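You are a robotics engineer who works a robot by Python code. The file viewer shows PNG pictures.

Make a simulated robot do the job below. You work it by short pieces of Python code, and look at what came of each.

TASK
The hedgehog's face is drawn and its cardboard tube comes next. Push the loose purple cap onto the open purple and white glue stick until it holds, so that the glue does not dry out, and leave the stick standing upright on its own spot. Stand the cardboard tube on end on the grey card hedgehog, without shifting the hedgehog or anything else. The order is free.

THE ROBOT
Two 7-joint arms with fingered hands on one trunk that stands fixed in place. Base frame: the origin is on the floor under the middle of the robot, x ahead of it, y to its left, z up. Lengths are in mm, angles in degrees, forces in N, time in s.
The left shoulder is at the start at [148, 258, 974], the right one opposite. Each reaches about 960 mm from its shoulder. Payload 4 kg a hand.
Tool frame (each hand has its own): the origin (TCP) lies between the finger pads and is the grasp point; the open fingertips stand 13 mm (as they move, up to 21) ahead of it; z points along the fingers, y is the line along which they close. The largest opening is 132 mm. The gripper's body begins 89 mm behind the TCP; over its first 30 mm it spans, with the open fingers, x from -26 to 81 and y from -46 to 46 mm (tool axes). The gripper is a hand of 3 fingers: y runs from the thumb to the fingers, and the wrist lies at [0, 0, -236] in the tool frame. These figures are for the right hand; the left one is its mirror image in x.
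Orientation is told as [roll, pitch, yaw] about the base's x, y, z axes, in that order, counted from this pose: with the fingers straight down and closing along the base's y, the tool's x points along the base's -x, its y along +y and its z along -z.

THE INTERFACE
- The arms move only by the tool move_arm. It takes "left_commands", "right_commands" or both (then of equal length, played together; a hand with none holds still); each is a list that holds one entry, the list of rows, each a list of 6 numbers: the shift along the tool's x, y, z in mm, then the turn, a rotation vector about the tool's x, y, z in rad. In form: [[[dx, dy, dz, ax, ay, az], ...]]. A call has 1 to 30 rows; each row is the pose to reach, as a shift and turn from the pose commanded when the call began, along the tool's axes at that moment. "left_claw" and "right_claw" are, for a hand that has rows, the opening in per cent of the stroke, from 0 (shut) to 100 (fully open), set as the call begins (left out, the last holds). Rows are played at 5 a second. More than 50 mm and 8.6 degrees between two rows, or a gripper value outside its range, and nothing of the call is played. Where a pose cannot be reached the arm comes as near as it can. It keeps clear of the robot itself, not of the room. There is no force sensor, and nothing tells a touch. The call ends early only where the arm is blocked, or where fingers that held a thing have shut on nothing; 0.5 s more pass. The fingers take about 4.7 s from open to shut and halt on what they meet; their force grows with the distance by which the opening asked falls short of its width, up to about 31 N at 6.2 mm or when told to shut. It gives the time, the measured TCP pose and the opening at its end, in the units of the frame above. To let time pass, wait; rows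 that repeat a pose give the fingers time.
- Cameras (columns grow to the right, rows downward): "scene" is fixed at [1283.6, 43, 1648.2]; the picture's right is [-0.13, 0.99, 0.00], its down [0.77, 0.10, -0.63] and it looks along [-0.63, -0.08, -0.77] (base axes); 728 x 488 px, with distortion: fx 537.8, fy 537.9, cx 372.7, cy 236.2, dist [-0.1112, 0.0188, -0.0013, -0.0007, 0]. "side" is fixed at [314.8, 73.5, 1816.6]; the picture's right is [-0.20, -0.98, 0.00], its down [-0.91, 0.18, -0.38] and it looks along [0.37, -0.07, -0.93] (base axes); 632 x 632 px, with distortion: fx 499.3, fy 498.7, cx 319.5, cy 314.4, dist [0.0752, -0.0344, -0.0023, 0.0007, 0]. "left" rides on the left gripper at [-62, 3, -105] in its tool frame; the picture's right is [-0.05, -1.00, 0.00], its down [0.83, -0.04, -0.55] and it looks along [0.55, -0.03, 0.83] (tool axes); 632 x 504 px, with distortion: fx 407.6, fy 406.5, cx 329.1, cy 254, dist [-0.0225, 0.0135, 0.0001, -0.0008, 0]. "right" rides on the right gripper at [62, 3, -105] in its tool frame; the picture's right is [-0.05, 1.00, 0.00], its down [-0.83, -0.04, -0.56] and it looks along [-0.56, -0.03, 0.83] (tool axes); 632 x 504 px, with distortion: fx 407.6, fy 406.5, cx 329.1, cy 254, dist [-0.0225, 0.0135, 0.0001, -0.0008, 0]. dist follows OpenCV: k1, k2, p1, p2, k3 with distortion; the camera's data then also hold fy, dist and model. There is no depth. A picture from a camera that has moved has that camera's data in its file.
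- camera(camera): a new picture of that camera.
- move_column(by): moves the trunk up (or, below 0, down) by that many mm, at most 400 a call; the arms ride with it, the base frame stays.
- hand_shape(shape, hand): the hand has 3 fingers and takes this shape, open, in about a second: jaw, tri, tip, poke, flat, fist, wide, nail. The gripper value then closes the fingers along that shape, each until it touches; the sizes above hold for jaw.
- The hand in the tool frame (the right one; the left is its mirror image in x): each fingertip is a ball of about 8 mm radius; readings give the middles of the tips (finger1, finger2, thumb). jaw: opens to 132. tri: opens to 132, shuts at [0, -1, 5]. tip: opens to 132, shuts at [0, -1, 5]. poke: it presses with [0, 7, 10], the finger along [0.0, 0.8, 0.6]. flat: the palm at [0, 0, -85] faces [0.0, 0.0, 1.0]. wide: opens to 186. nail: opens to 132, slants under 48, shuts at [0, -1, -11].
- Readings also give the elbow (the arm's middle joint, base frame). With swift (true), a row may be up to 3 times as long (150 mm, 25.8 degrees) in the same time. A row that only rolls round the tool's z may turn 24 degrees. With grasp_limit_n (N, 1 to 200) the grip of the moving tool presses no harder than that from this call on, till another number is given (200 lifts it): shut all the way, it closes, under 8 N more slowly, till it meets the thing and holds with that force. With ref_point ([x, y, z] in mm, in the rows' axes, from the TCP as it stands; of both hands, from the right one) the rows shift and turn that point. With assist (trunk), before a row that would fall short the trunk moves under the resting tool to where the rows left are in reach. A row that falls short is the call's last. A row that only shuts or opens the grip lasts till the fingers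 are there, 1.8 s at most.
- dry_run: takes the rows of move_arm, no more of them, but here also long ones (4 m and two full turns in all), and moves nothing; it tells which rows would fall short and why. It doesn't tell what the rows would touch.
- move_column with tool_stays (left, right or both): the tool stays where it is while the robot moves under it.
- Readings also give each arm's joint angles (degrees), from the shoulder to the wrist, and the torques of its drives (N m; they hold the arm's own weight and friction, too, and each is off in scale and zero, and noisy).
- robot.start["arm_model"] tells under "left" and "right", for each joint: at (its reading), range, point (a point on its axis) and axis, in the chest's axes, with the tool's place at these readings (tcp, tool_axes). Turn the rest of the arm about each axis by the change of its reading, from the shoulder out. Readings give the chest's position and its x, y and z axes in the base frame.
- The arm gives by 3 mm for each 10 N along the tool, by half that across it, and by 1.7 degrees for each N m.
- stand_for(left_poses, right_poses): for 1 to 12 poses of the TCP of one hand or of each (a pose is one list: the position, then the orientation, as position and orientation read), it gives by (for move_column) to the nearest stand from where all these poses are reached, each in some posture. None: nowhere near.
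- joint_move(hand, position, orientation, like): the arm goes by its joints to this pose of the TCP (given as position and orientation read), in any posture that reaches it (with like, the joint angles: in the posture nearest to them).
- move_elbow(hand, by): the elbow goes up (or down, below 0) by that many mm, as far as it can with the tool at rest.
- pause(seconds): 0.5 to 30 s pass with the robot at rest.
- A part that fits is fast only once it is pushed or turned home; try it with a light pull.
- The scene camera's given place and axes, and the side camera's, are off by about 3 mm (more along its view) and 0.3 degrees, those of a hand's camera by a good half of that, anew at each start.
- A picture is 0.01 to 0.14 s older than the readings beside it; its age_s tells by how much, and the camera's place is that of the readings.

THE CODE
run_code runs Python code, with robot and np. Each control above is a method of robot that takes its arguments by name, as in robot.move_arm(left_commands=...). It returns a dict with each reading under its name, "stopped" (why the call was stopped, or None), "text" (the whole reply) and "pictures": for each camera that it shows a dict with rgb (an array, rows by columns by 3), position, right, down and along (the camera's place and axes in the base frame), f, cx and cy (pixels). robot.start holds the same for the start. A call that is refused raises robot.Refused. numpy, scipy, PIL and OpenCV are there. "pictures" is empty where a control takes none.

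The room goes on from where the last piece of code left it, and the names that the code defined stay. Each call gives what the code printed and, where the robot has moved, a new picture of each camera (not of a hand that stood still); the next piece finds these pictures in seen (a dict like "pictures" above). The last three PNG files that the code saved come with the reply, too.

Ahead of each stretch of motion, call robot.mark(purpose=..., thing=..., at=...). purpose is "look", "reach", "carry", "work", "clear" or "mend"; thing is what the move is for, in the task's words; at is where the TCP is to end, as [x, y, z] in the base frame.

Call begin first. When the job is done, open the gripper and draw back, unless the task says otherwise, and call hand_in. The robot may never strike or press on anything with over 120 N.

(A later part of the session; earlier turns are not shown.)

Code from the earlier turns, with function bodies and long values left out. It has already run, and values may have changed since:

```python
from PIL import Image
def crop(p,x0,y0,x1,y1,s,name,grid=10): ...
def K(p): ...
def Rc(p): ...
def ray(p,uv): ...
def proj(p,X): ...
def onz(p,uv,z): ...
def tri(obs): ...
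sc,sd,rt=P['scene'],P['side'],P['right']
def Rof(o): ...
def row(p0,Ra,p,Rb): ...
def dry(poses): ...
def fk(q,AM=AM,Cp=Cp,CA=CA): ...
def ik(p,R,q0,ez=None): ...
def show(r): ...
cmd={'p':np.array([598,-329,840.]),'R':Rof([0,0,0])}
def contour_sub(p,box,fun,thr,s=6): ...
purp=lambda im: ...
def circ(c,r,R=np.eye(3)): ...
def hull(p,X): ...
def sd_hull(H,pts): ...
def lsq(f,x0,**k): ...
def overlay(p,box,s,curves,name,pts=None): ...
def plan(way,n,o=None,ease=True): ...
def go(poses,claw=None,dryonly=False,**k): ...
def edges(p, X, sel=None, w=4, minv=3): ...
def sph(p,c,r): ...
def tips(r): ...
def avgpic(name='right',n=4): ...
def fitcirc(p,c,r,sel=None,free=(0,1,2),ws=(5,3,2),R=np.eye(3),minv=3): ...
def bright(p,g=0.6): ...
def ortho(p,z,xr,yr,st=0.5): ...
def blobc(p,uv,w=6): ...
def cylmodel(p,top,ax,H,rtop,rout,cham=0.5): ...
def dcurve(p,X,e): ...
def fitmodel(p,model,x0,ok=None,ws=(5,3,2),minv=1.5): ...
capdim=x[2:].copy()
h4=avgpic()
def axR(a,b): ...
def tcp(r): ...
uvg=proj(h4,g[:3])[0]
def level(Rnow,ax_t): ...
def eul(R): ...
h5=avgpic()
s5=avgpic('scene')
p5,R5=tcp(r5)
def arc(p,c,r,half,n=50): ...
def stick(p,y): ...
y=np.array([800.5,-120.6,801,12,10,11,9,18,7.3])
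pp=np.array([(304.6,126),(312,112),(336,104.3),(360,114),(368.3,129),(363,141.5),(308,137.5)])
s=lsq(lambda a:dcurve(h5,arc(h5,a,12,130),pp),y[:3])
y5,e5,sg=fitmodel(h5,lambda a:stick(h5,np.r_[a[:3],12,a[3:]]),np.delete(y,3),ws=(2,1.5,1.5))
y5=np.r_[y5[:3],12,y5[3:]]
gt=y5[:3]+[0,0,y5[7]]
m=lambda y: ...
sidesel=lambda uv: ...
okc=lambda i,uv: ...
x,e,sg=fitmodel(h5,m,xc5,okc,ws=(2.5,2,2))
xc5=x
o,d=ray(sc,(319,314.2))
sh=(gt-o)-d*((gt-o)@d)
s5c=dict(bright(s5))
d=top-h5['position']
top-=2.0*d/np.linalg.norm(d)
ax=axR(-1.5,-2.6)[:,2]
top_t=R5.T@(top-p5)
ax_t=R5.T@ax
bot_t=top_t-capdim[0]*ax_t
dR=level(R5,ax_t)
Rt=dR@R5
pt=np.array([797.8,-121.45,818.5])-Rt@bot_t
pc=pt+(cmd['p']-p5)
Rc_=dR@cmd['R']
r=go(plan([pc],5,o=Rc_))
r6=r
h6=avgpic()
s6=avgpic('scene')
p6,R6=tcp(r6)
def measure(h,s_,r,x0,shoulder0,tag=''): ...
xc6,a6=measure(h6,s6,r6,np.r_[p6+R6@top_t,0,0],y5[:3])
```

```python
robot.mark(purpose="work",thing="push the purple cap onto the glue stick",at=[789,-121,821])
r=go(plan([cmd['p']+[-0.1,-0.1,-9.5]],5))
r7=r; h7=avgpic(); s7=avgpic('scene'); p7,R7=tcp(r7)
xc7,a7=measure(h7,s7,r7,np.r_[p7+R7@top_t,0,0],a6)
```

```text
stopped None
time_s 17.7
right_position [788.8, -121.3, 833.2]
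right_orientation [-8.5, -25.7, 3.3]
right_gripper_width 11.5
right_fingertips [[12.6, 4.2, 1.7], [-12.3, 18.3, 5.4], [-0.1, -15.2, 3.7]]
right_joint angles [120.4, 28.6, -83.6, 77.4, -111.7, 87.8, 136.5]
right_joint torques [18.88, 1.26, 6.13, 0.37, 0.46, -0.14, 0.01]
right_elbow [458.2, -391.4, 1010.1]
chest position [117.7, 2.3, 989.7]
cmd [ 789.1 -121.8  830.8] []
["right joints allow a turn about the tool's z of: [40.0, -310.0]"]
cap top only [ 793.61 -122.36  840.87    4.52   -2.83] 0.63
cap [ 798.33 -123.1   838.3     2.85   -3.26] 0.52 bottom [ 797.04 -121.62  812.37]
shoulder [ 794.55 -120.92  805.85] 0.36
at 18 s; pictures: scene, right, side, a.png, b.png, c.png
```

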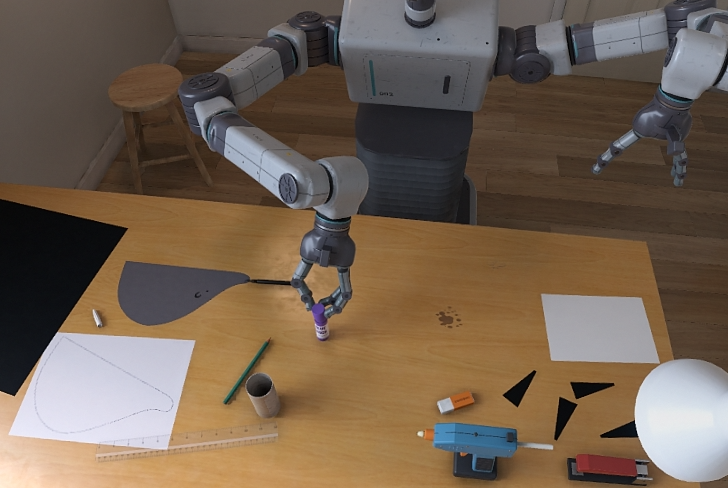

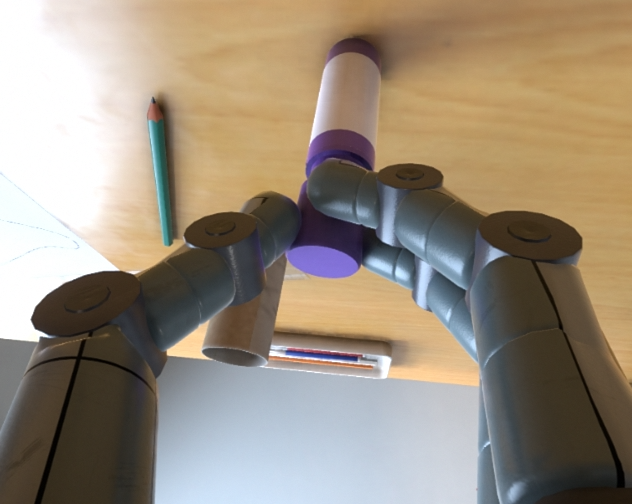

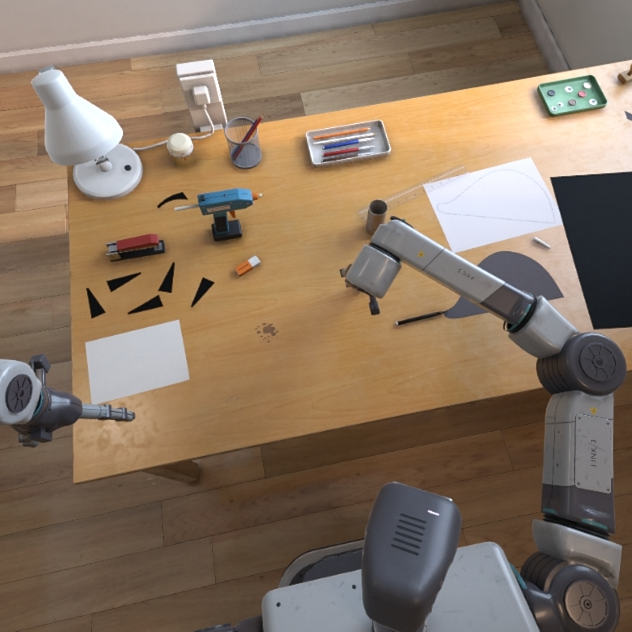

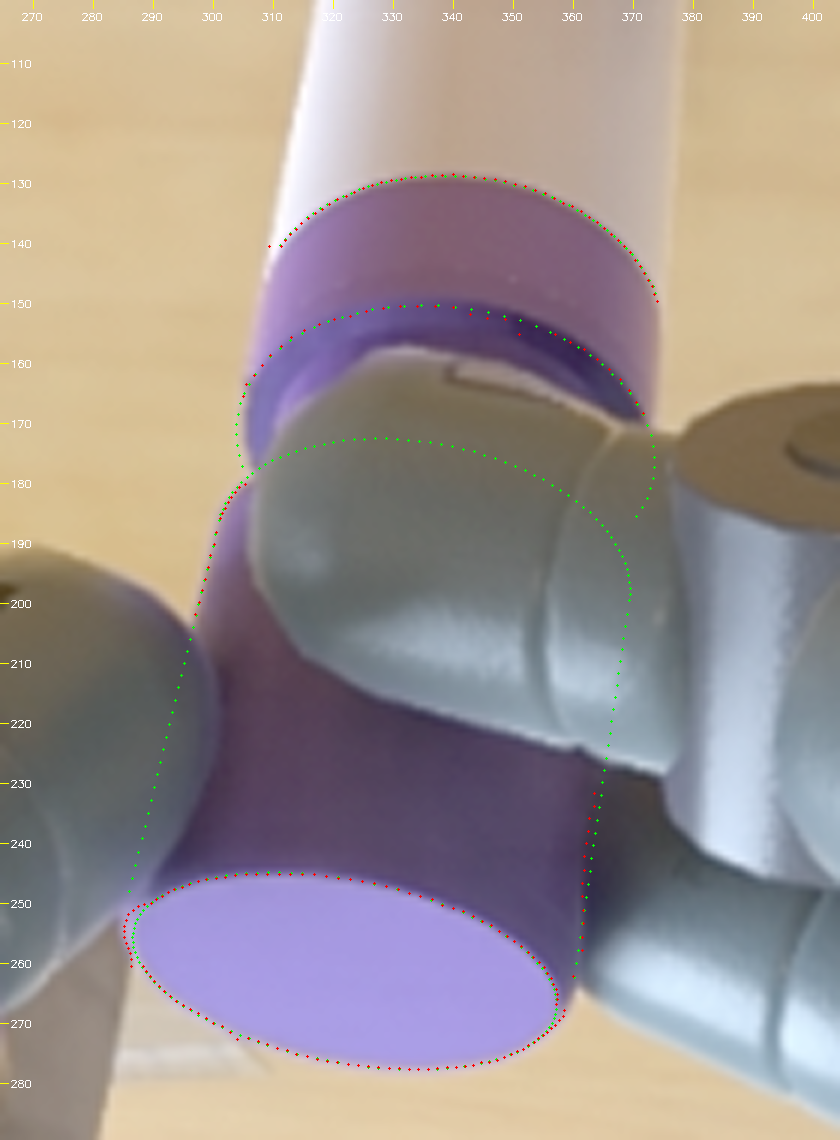

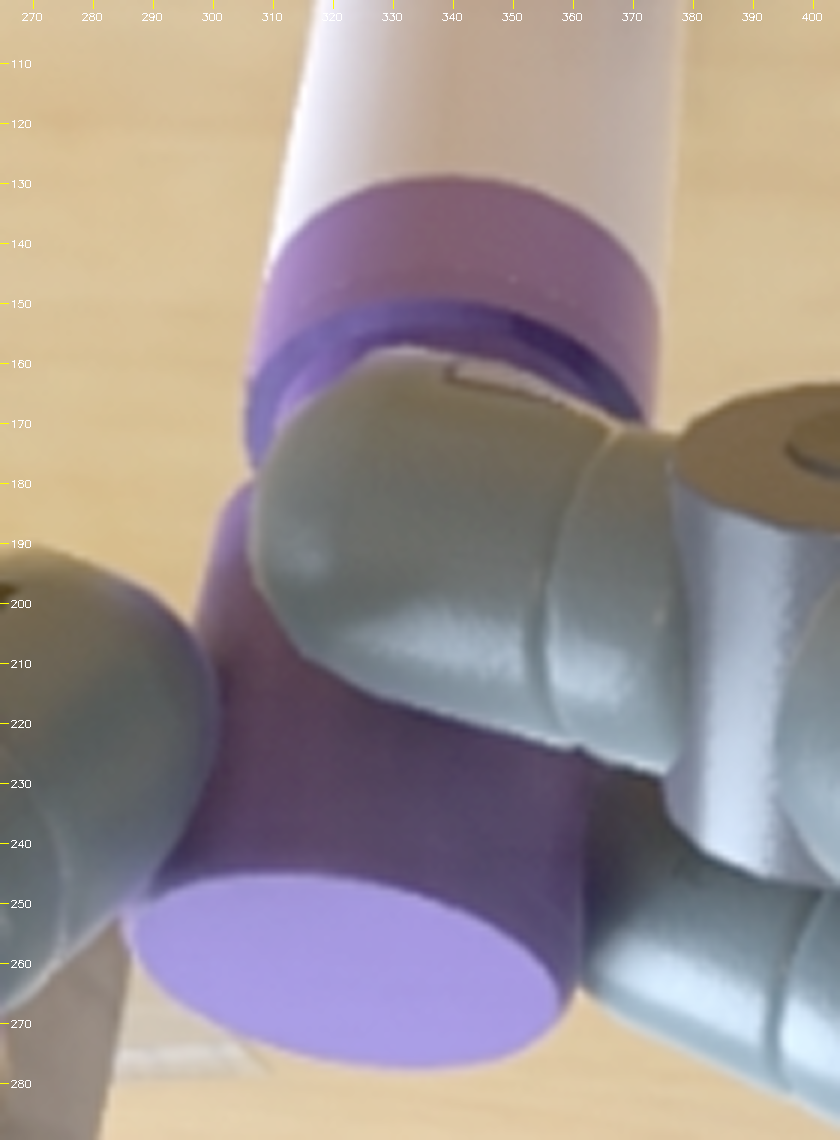

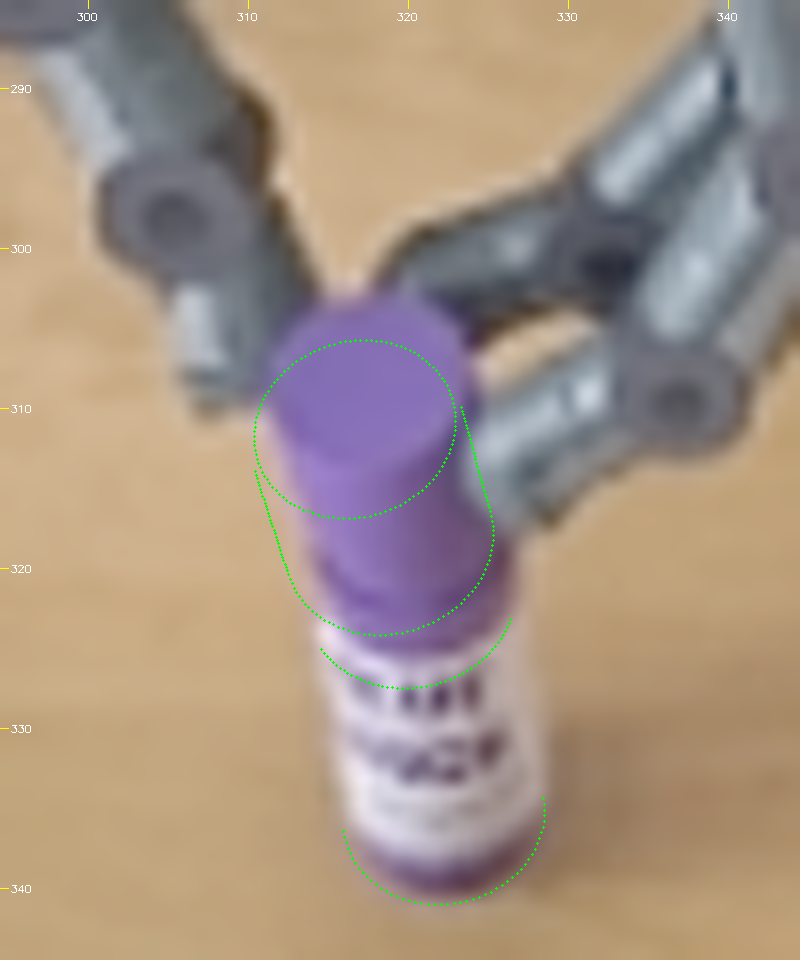

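```python
def ring(p,c,ax,r,half,n=50):
    d=p['position']-c;a=d-ax*(d@ax);a/=np.linalg.norm(a);b=np.cross(ax,a);t=np.radians(np.linspace(-half,half,n))
    return c+r*(np.cos(t)[:,None]*a+np.sin(t)[:,None]*b)
def stick5(p,y,L=50.5,rl=12.1):
    c=np.array(y[:3]);ax=axR(y[3],y[4])[:,2]
    return [ring(p,c,ax,12,100),ring(p,c-9.76*ax,ax,12,65),ring(p,c-L*ax,ax,rl,65)]+cylmodel(p,c-9*ax,ax,40,12,rl)[2:]
oks=lambda i,uv:uv[:,1]<158+np.clip(np.abs(uv[:,0]-335)-8,0,30)*0.45-3
for h,a in((h5,y5[:3]),(h6,a6)):
    y,e,sg=fitmodel(h,lambda y:stick5(h,np.r_[y[:3],0,0],y[3],y[4]),np.r_[a,52,12.1],oks,ws=(5,3,2,2));print(y.round(2),sg)
Lb,rl=y[3:]
def meas2(h,r,tilt0=(0,0),a0=a6,name='a.png'):
    p,R=tcp(r)
    y,e2,sg=fitmodel(h,lambda y:stick5(h,y,Lb,rl),np.r_[a0[:3],0,0],oks,ws=(5,3,2,1.5));ax=axR(*y[3:])[:,2]
    print('stick shoulder',y.round(2),round(sg,2),'base',(y[:3]-61*ax).round(2),'neck top',(y[:3]+10*ax).round(2))
    m=lambda y:cylmodel(h,y[:3],axR(y[3],y[4])[:,2],26,11.17,11.85)
    x,e,sg=fitmodel(h,m,np.r_[p+R@top_t,tilt0],okc,ws=(4,3,2,2));ac=axR(*x[3:])[:,2];b=x[:3]-26*ac
    d=b-y[:3];print('cap',x.round(2),round(sg,2),'bottom',b.round(2),' gap',round(d@ax,2),'offset',(d-ax*(d@ax)).round(2))
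    overlay(bright(h),(255,20,415,290),4,m(x)+stick5(h,y,Lb,rl),name,np.r_[e,e2])
    return x,y
meas2(h6,r6,name='a.png');xc7,ys7=meas2(h7,r7,(3,-3),name='b.png')
A=crop(bright(s6),300,295,340,345,12,None);B=crop(bright(s7),300,295,340,345,12,None);Image.fromarray(np.hstack([A,B])).save('c.png')
def force(ra,rb):
    P_,R_,pts,axs=fk(rb['right_joint angles']);J=np.array([np.cross(a,(P_-p)/1000) for a,p in zip(axs,pts)])
    dt=np.array(rb['right_joint torques'])-ra['right_joint torques'];w=1/np.array([.8,.8,.4,.4,.08,.08,.05])
    return np.linalg.lstsq(J*w[:,None],dt*w,rcond=None)[0].round(1)
print(force(r6,r7))
```

```text
[ 797.67 -121.4   802.17   53.76   12.32] 0.2650472350827191
[ 797.63 -122.2   803.87   53.7    12.31] 0.26817939278707775
stick shoulder [ 7.9760e+02 -1.2226e+02  8.0390e+02 -3.0000e-02 -1.6000e-01] 0.19 base [ 797.63 -122.1   742.9 ] neck top [ 797.6  -122.29  813.9 ]
cap [ 7.9811e+02 -1.2215e+02  8.4584e+02 -5.4000e-01  8.0000e-02] 0.37 bottom [ 798.35 -122.18  819.84]  gap 15.94 offset [0.76 0.12 0.  ]
stick shoulder [ 7.9638e+02 -1.2113e+02  8.0380e+02 -1.4500e+00  9.0000e-02] 0.17 base [ 797.93 -121.22  742.82] neck top [ 796.13 -121.11  813.8 ]
cap [ 798.46 -123.11  838.23    2.81   -3.21] 0.5 bottom [ 797.19 -121.65  812.3 ]  gap 8.47 offset [ 1.02 -0.54  0.03]
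[-0.4  0.  -4.7]
at 18 s; pictures: a.png, b.png, c.png
```

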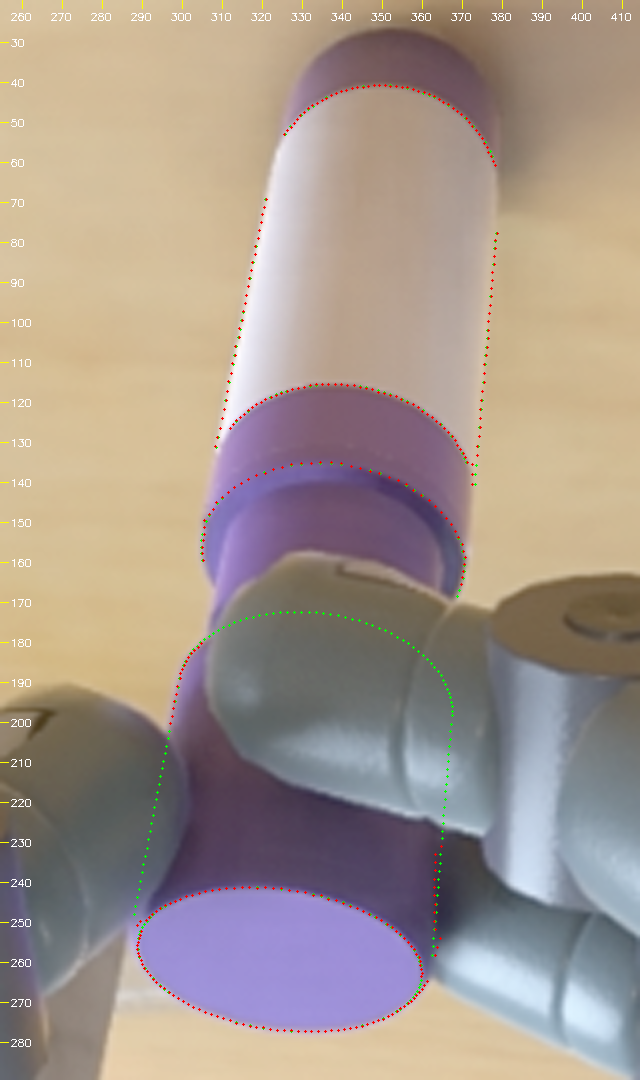

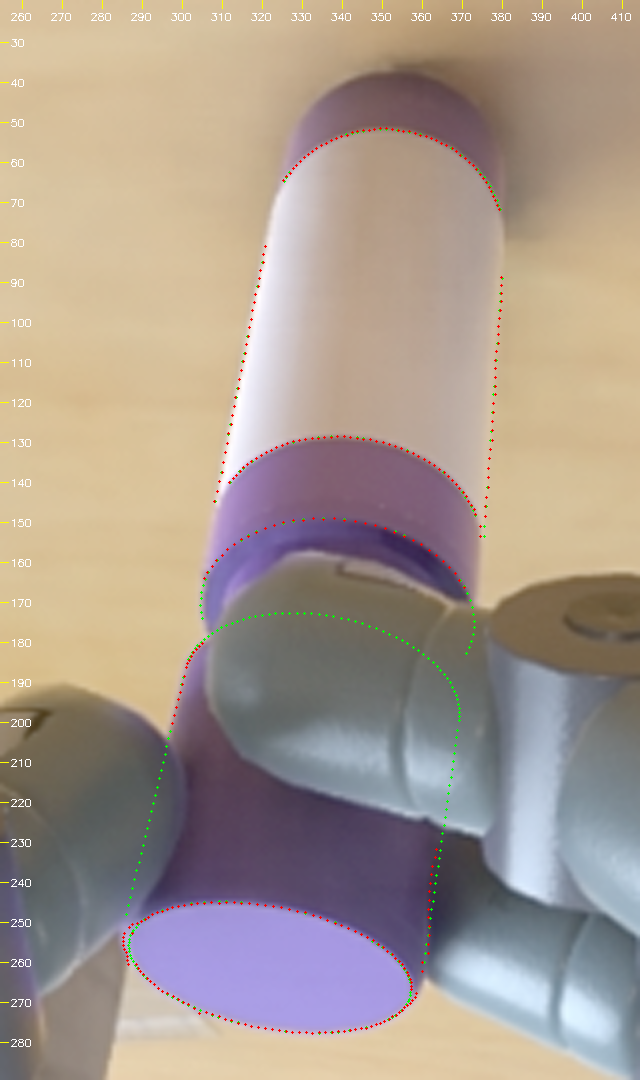

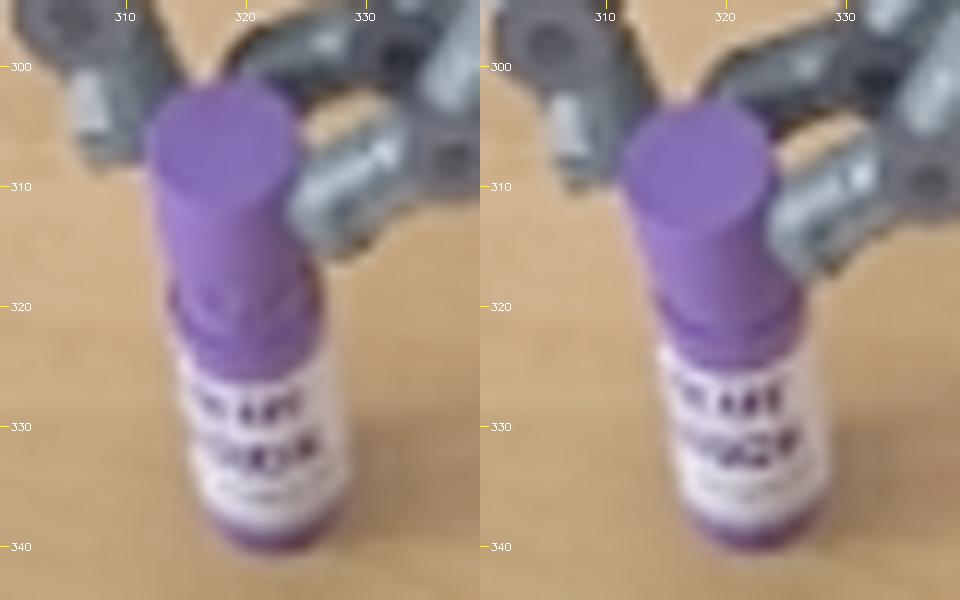

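```python
np.set_printoptions(suppress=True)
robot.mark(purpose="mend",thing="purple cap caught on the glue stick's neck",at=[789,-121,834])
r=go(plan([cmd['p']+[-0.1,0.5,3.3]],3))
r8=r; h8=avgpic(); s8=avgpic('scene')
xc8,ys8=meas2(h8,r8,(3,-3));print(force(r6,r8))
A=crop(bright(s7),300,295,340,345,12,None);B=crop(bright(s8),300,295,340,345,12,None);Image.fromarray(np.hstack([A,B])).save('c.png')
```

```text
stopped None
time_s 18.6
right_position [789.7, -121.6, 834.3]
right_orientation [-8.6, -25.6, 3.3]
right_gripper_width 11.6
right_fingertips [[12.6, 4.2, 1.7], [-12.3, 18.3, 5.4], [-0.1, -15.2, 3.7]]
right_joint angles [120.6, 28.5, -83.5, 77.2, -111.6, 88.1, 136.3]
right_joint torques [22.03, 0.03, 8.11, -0.13, 0.37, -0.27, -0.03]
right_elbow [459.5, -390.7, 1008.8]
chest position [117.4, 0.1, 989.4]
cmd [ 789.  -121.3  834.1] []
["right joints allow a turn about the tool's z of: [40.0, -310.0]"]
stick shoulder [ 797.69 -122.6   803.21    0.03   -0.12] 0.19 base [ 797.66 -122.47  742.21] neck top [ 797.69 -122.62  813.21]
cap [ 798.39 -123.73  839.17   -0.62   -1.01] 0.51 bottom [ 798.68 -123.27  813.18]  gap 9.97 offset [ 0.98 -0.65 -0.  ]
[-0.9 -0.   0. ]
at 19 s; pictures: scene, side, a.png, c.png
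```

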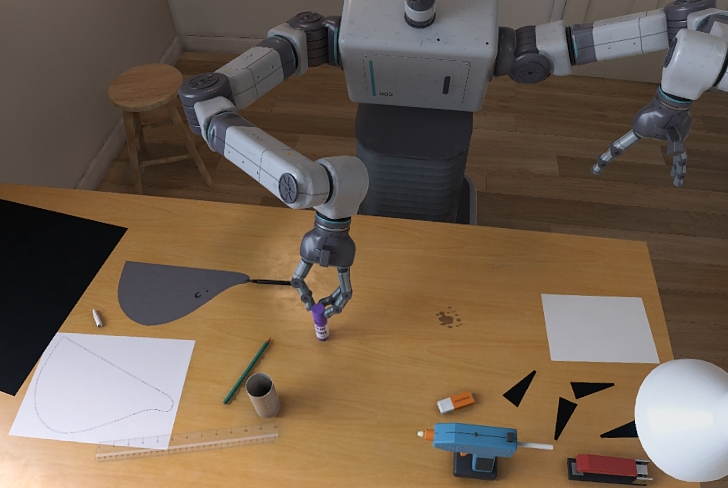

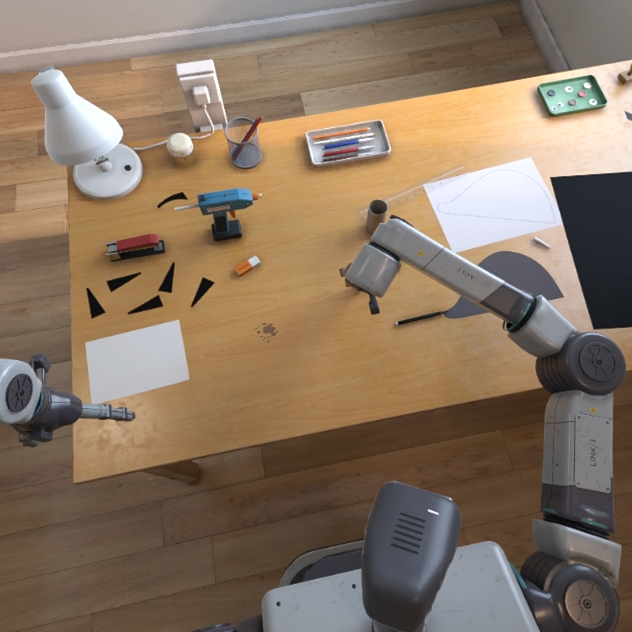

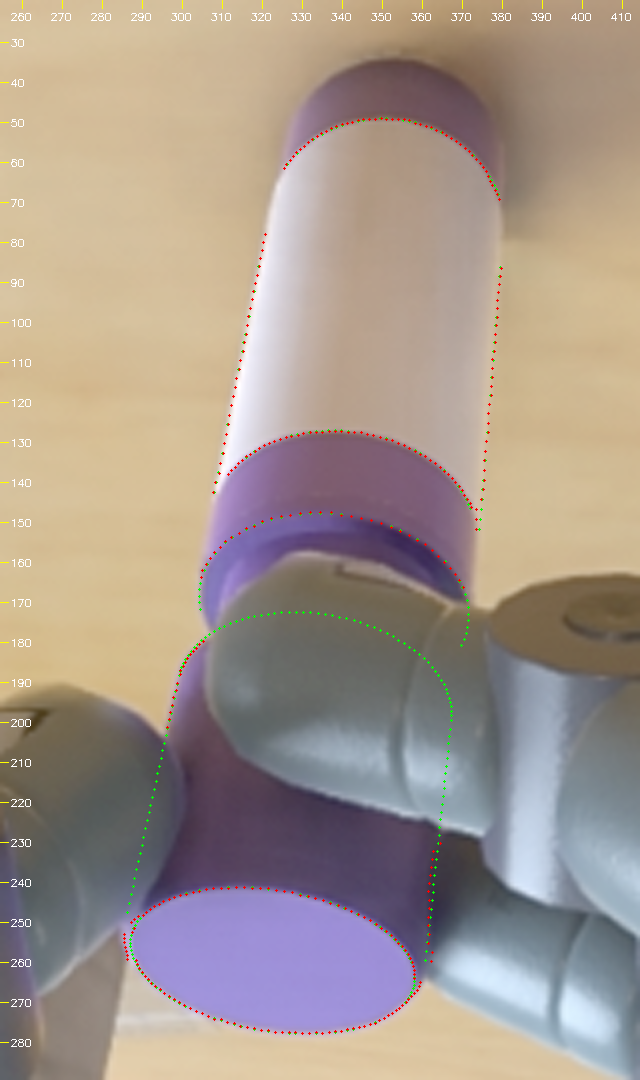

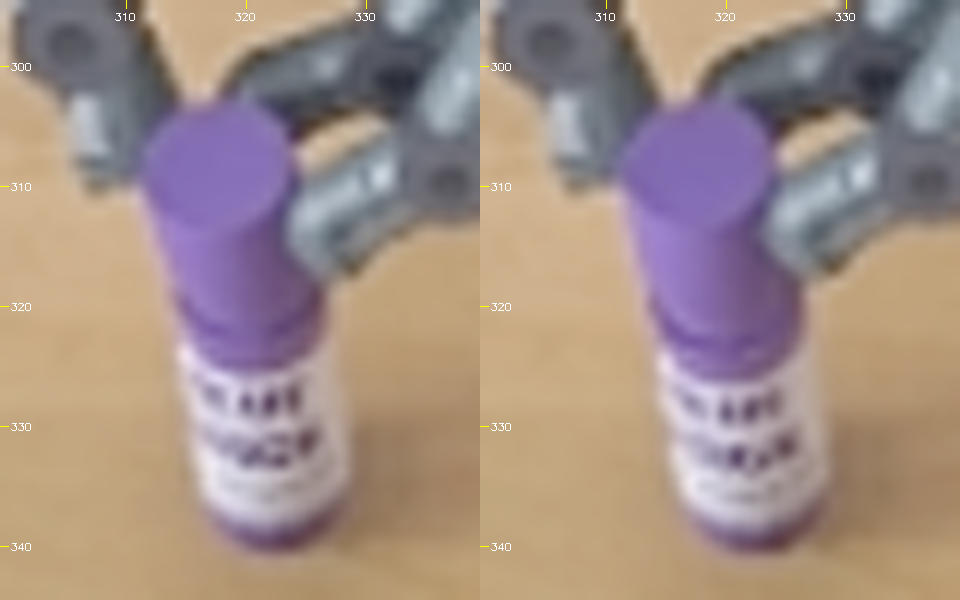

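```python
c0_=cmd['p'].copy()
r=go([(c0_+[-0.2,0.1,1.0],cmd['R']),(c0_+[-1.0,0.7,1.0],cmd['R'])])
r9=r; h9=avgpic(); s9=avgpic('scene')
xc9,ys9=meas2(h9,r9,(0,-1));print(force(r6,r9))
crop(bright(h9),275,120,385,290,7,'b.png')
```

```text
stopped None
time_s 19.2
right_position [788.4, -121.0, 835.4]
right_orientation [-8.6, -25.6, 3.3]
right_gripper_width 11.6
right_fingertips [[12.6, 4.2, 1.7], [-12.3, 18.3, 5.4], [-0.1, -15.2, 3.7]]
right_joint angles [120.7, 28.4, -83.4, 77.3, -111.6, 88.2, 136.4]
right_joint torques [21.72, 0.0, 8.26, -0.04, 0.29, -0.25, 0.05]
right_elbow [459.5, -390.7, 1008.8]
chest position [117.3, 0.1, 989.5]
cmd [ 788.  -120.6  835.1] []
["right joints allow a turn about the tool's z of: [40.0, -310.0]"]
stick shoulder [ 797.88 -122.34  802.87   -0.     -0.2 ] 0.22 base [ 797.88 -122.12  741.87] neck top [ 797.88 -122.37  812.87]
cap [ 797.62 -122.56  839.75   -0.74   -1.02] 0.49 bottom [ 797.95 -122.09  813.76]  gap 10.89 offset [0.08 0.28 0.  ]
[-0.7 -0.2  0.1]
at 19 s; pictures: scene, side, a.png, b.png
```

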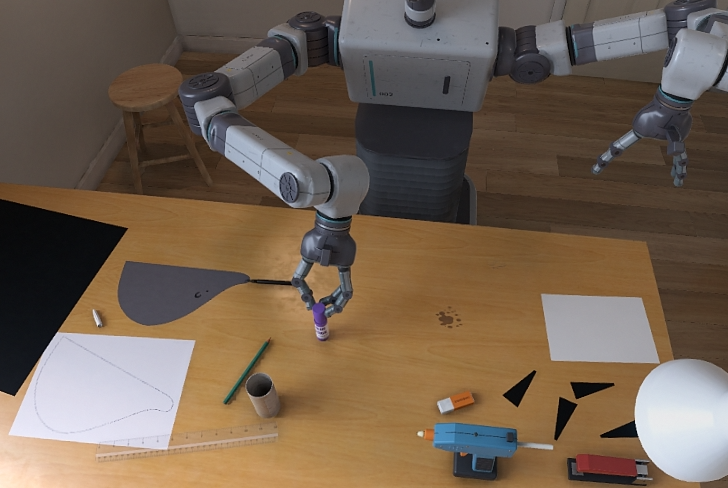

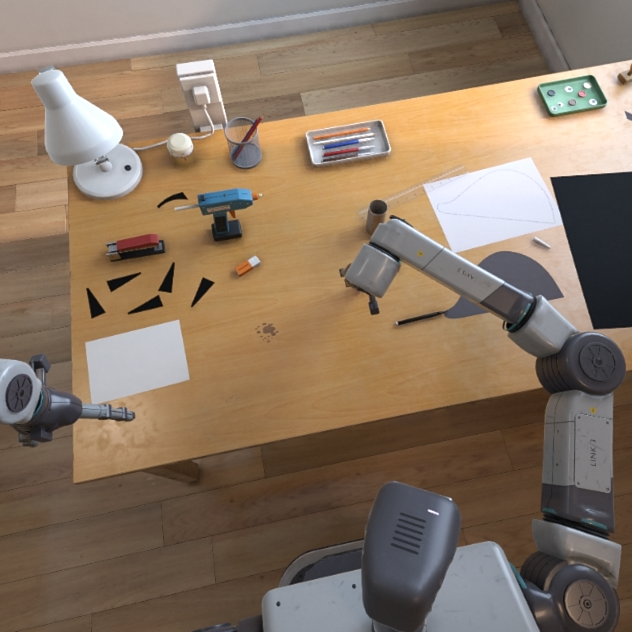

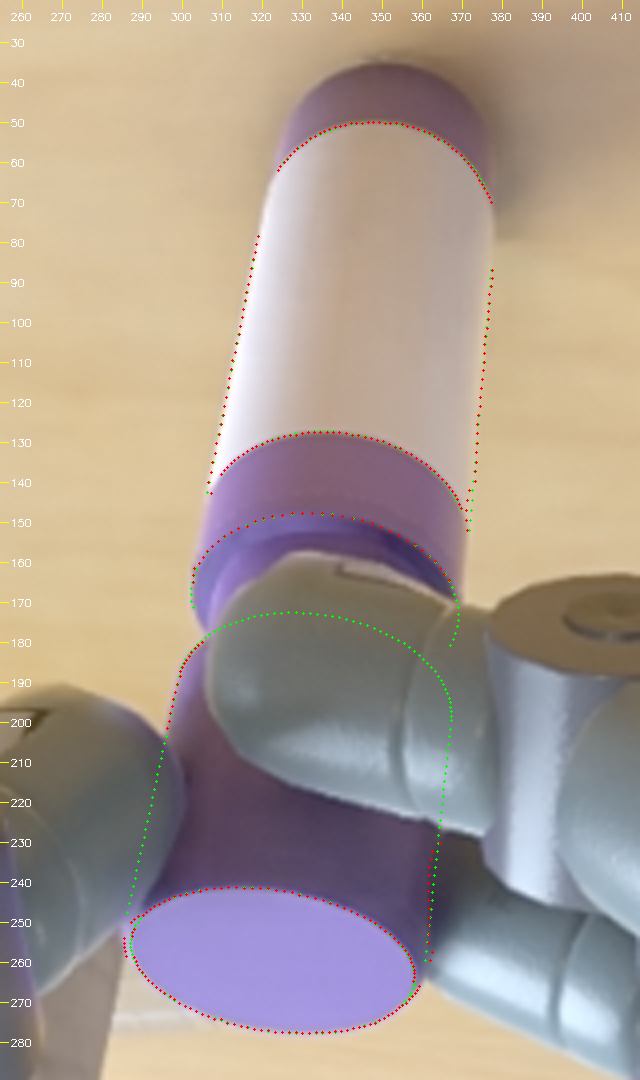

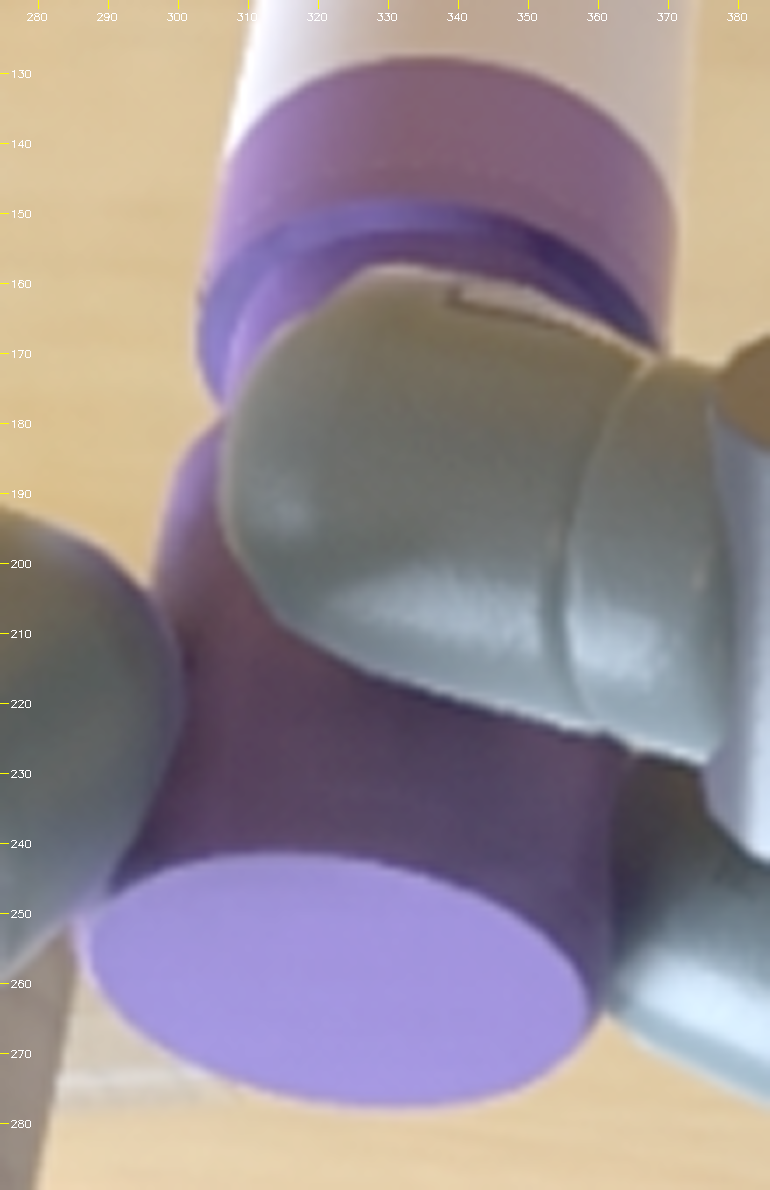

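```python
robot.mark(purpose="work",thing="push the purple cap onto the glue stick",at=[788,-121,823])
r=go(plan([cmd['p']+[0,0,-4.5]],3,ease=False))
r10=r; h10=avgpic(); s10=avgpic('scene')
xc10,ys10=meas2(h10,r10,(0,-1));print(force(r9,r10))
crop(bright(h10),275,120,385,290,7,'b.png')
```

```text
stopped None
time_s 20.1
right_position [788.4, -121.9, 832.3]
right_orientation [-8.6, -25.7, 3.3]
right_gripper_width 11.6
right_fingertips [[12.6, 4.2, 1.7], [-12.3, 18.3, 5.4], [-0.1, -15.2, 3.7]]
right_joint angles [120.4, 28.6, -83.5, 77.6, -111.8, 88.0, 136.6]
right_joint torques [19.27, -0.11, 6.22, 0.35, 0.26, -0.16, 0.02]
right_elbow [460.3, -391.2, 1009.7]
chest position [117.2, 1.0, 990.6]
cmd [ 788.  -120.6  830.6] []
["right joints allow a turn about the tool's z of: [40.0, -310.0]"]
stick shoulder [ 797.68 -122.98  803.24    0.18   -1.38] 0.24 base [ 797.49 -121.51  742.26] neck top [ 797.71 -123.22  813.24]
cap [ 795.58 -121.79  838.98   -1.77    0.46] 0.49 bottom [ 796.39 -122.    812.99]  gap 9.72 offset [-1.32  1.21  0.03]
[ 0.9 -0.  -4.5]
at 20 s; pictures: scene, side, a.png, b.png
```

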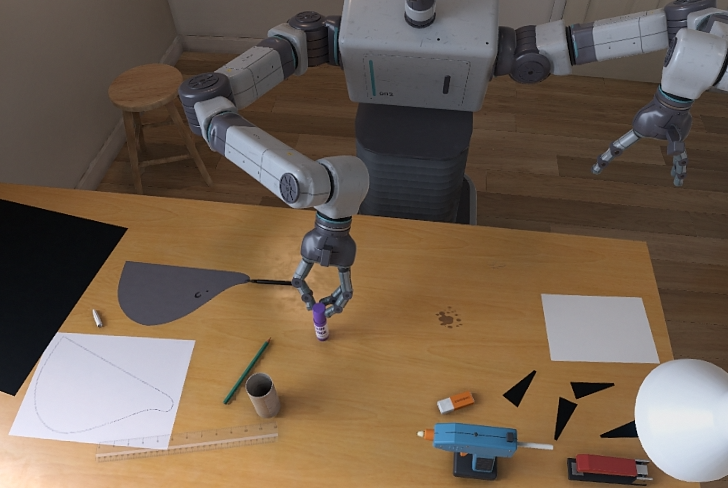

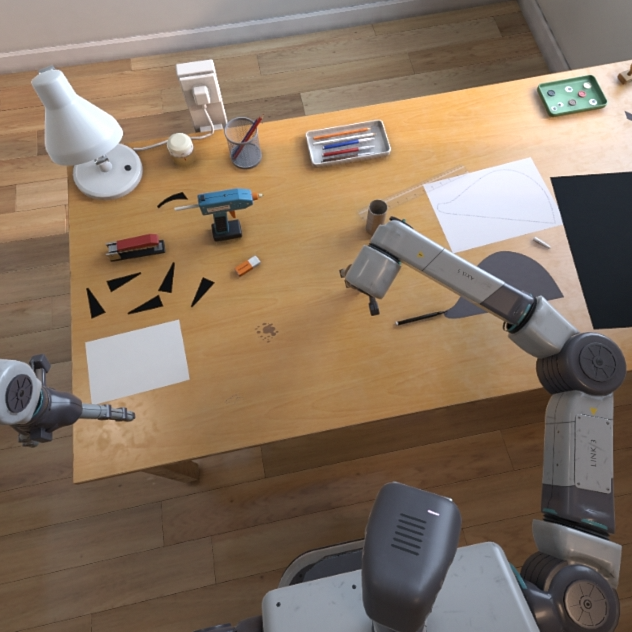

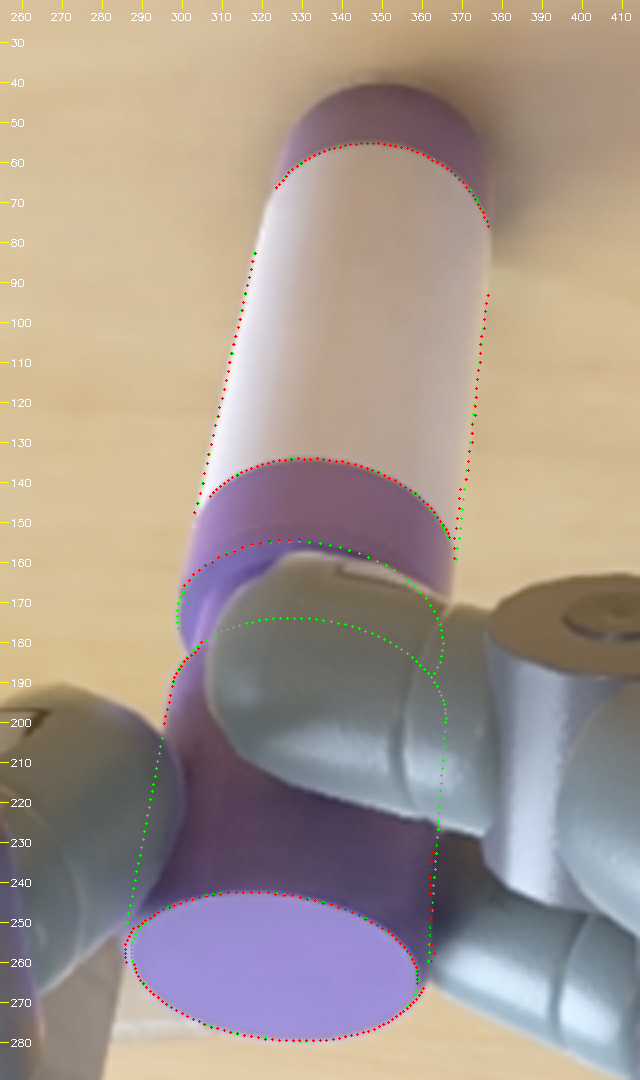

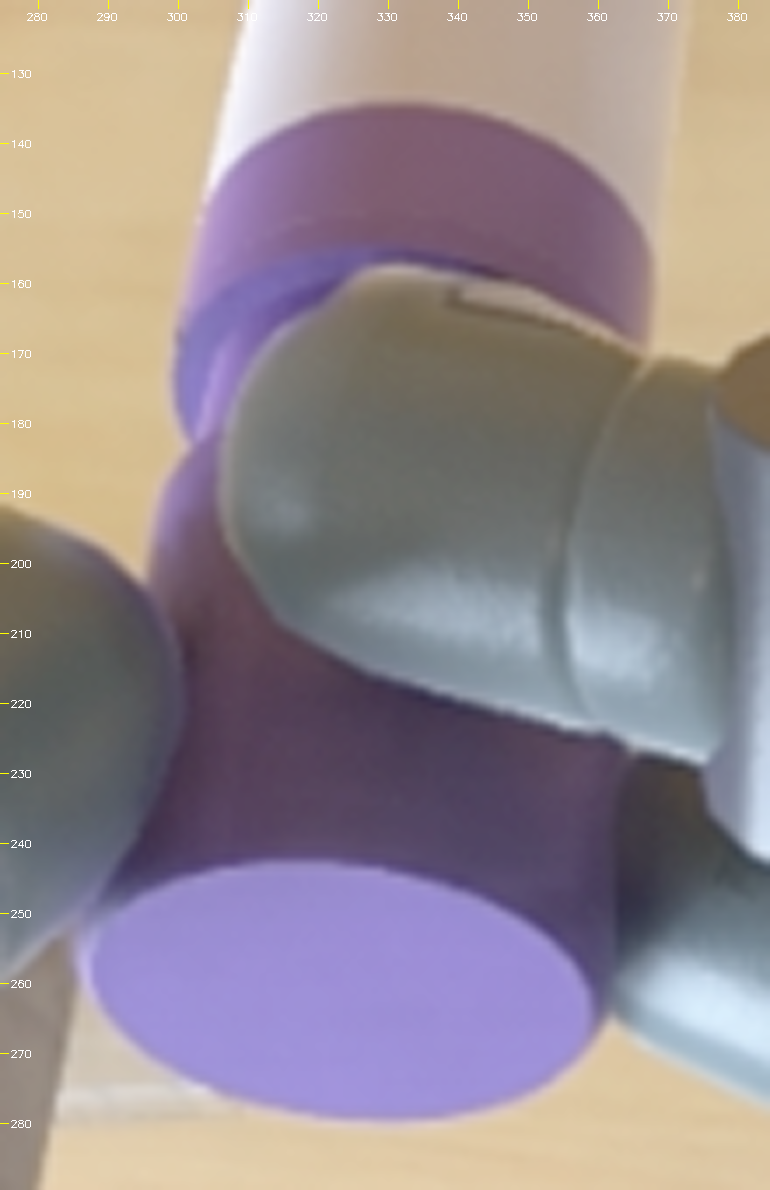

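```python
import io,contextlib
def same(h):
    q=dict(h9);q['rgb']=h['rgb'];return q
for n,h,t0,rr in (('6',h6,(0,0),r6),('7',h7,(3,-3),r7),('8',h8,(0,-1),r8),('9',h9,(0,-1),r9),('10',h10,(-1,0),r10)):
    print(n,rr['cmd'].round(1),h['position']);meas2(same(h),r9,t0,a0=ys9[:3]-(h['position']-h9['position']),name='a.png')
ims=[crop(bright(h),280,145,320,270,8,None) for h in (h6,h7,h8,h9,h10)]
Image.fromarray(np.hstack(ims)).save('b.png')
ims=[crop(bright(h),315,20,390,75,6,None) for h in (h6,h7,h9,h10)]
Image.fromarray(np.vstack([np.hstack(ims[:2]),np.hstack(ims[2:])])).save('c.png')
```

```text
6 [ 789.2 -121.7  840.3] [ 687.2 -107.6  907.4]
stick shoulder [ 797.33 -122.14  797.55   -0.     -0.16] 0.19 base [ 797.33 -121.96  736.55] neck top [ 797.33 -122.16  807.55]
cap [ 797.83 -122.02  839.5    -0.52    0.06] 0.37 bottom [ 798.07 -122.05  813.5 ]  gap 15.95 offset [0.74 0.13 0.  ]
7 [ 789.1 -121.8  830.8] [ 687.3 -107.9  898.9]
stick shoulder [ 795.8  -120.84  805.69   -1.27    0.21] 0.17 base [ 797.15 -121.07  744.71] neck top [ 795.58 -120.81  815.69]
cap [ 797.97 -122.76  840.13    2.98   -3.1 ] 0.5 bottom [ 796.62 -121.36  814.2 ]  gap 8.48 offset [ 1.01 -0.54  0.02]
8 [ 789.  -121.3  834.1] [ 688.  -108.6  900.6]
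stick shoulder [ 796.81 -121.39  803.88   -0.07   -0.17] 0.19 base [ 796.88 -121.21  742.88] neck top [ 796.8  -121.42  813.88]
cap [ 797.51 -122.54  839.81   -0.73   -1.04] 0.5 bottom [ 797.84 -122.07  813.82]  gap 9.94 offset [ 1.04 -0.65 -0.  ]
9 [ 788.  -120.6  835.1] [ 687.  -107.3  901.1]
stick shoulder [ 797.88 -122.34  802.87   -0.     -0.2 ] 0.22 base [ 797.88 -122.12  741.87] neck top [ 797.88 -122.37  812.87]
cap [ 797.62 -122.56  839.75   -0.74   -1.02] 0.49 bottom [ 797.95 -122.09  813.76]  gap 10.89 offset [0.07 0.28 0.  ]
10 [ 788.  -120.6  830.6] [ 685.3 -107.   899.3]
stick shoulder [ 799.13 -123.52  804.83    0.3    -1.28] 0.24 base [ 798.81 -122.16  743.85] neck top [ 799.18 -123.74  814.83]
cap [ 797.18 -122.28  840.53   -1.66    0.57] 0.49 bottom [ 797.94 -122.54  814.54]  gap 9.67 offset [-1.24  1.2   0.03]
at 20 s; pictures: a.png, b.png, c.png
```

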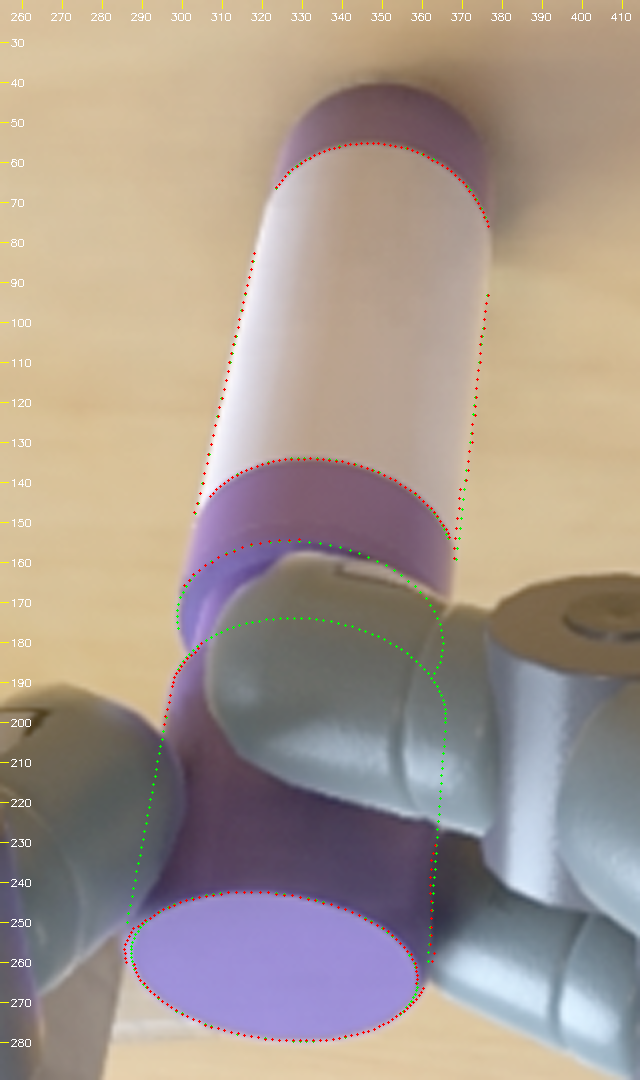

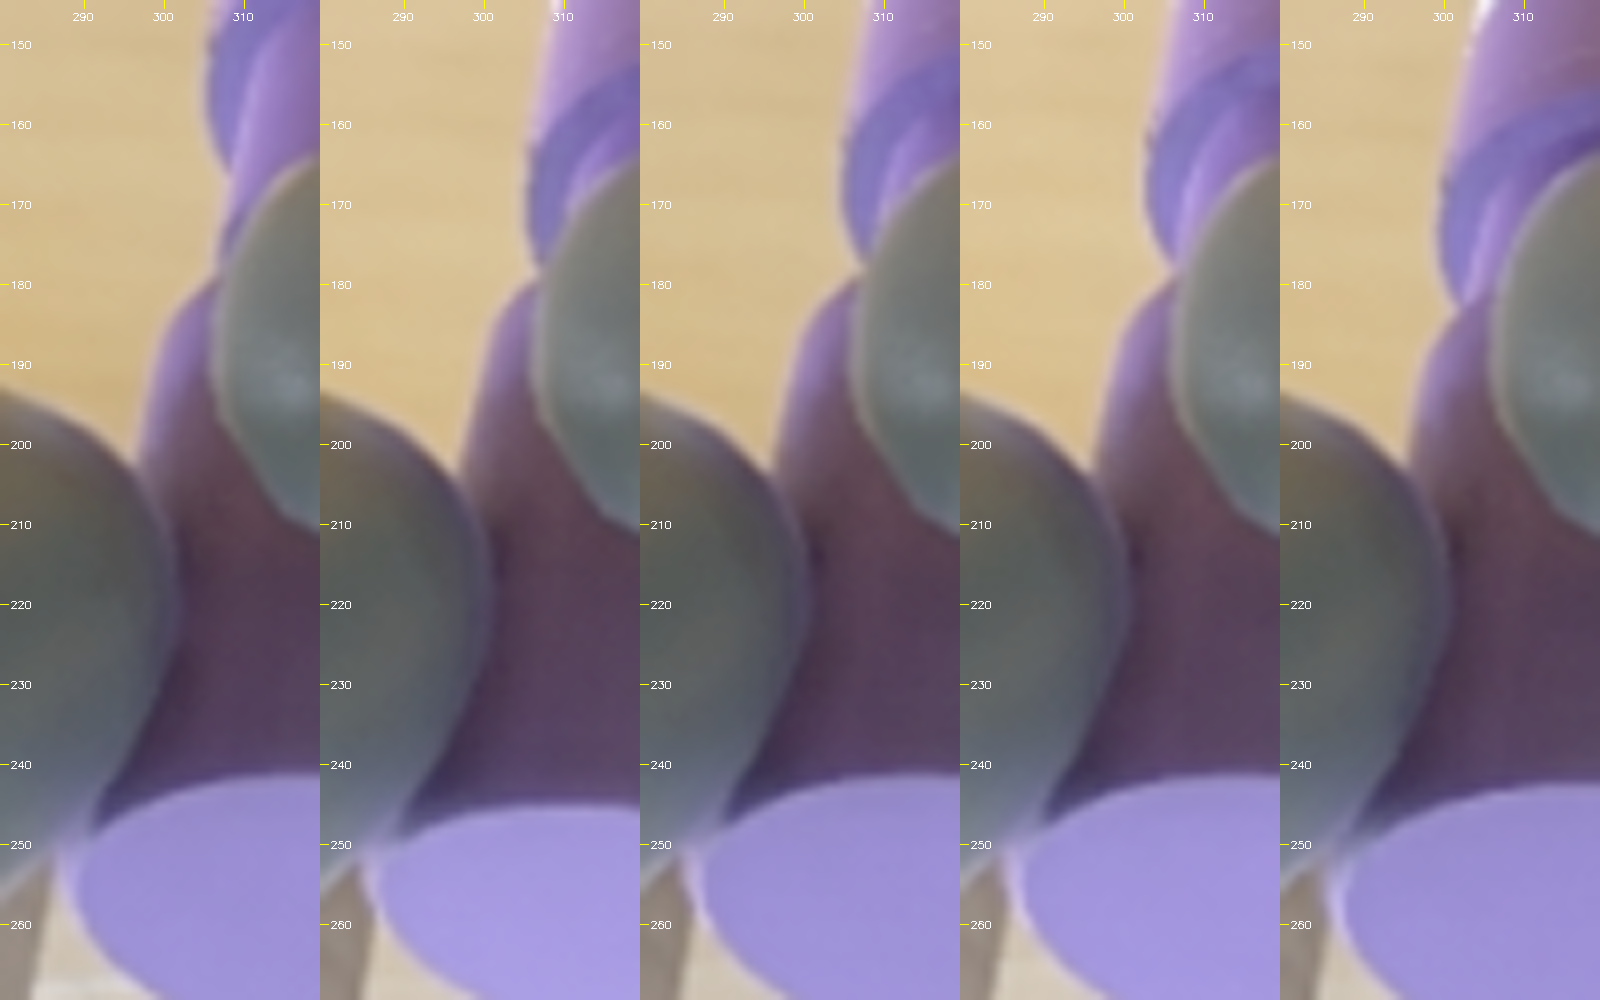

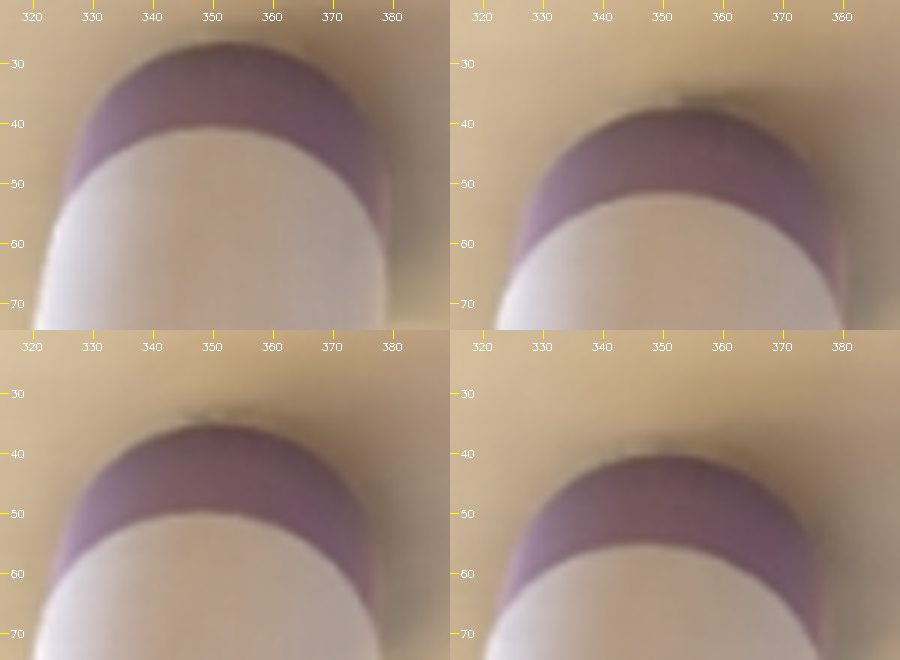

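```python
p9,R9=tcp(r9)
top_t=R9.T@(xc9[:3]-p9);ax_t=R9.T@axR(*xc9[3:])[:,2];bot_t=top_t-26*ax_t
Rb9=cmd['R'].copy();mouth9=r9['cmd']+Rb9@bot_t
def mp(d,t):
    R=axR(*t)@Rb9;return (mouth9+d-R@bot_t,R)
robot.mark(purpose="mend",thing="purple cap caught on the glue stick's neck",at=[789,-121,834])
r=go([mp([0.2,-0.3,-3.4],(-0.4,0.9)),mp([0.6,-0.8,-2.5],(-0.9,2.0)),mp([1.1,-1.3,-1.8],(-1.3,2.9)),mp([1.4,-1.7,-1.1],(-1.5,3.3))])
r11=r; h11=avgpic(); s11=avgpic('scene')
xc11,ys11=meas2(h11,r11,(-2,2));print(force(r9,r11))
crop(bright(h11),275,120,385,290,7,'b.png')
```

```text
stopped None
time_s 21.2
right_position [787.4, -122.3, 833.0]
right_orientation [-12.2, -26.5, 4.8]
right_gripper_width 11.6
right_fingertips [[12.6, 4.2, 1.7], [-12.3, 18.3, 5.4], [-0.1, -15.2, 3.7]]
right_joint angles [121.4, 27.5, -84.8, 77.9, -113.7, 89.3, 137.0]
right_joint torques [21.61, 0.72, 7.83, 0.36, 0.18, -0.19, -0.07]
right_elbow [461.1, -384.4, 1013.2]
chest position [117.3, 1.1, 990.1]
cmd [ 788.9 -121.1  833.7] []
["right joints allow a turn about the tool's z of: [40.0, -310.0]"]
stick shoulder [ 799.07 -125.71  803.26    0.93   -2.27] 0.21 base [ 798.08 -123.3   742.32] neck top [ 799.23 -126.11  813.25]
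cap [ 796.47 -123.96  838.95   -3.11    2.52] 0.52 bottom [ 797.88 -125.1   813.02]  gap 9.7 offset [-1.35  1.    0.06]
[ 0.2 -0.4 -0.5]
at 21 s; pictures: scene, right, side, a.png, b.png
```

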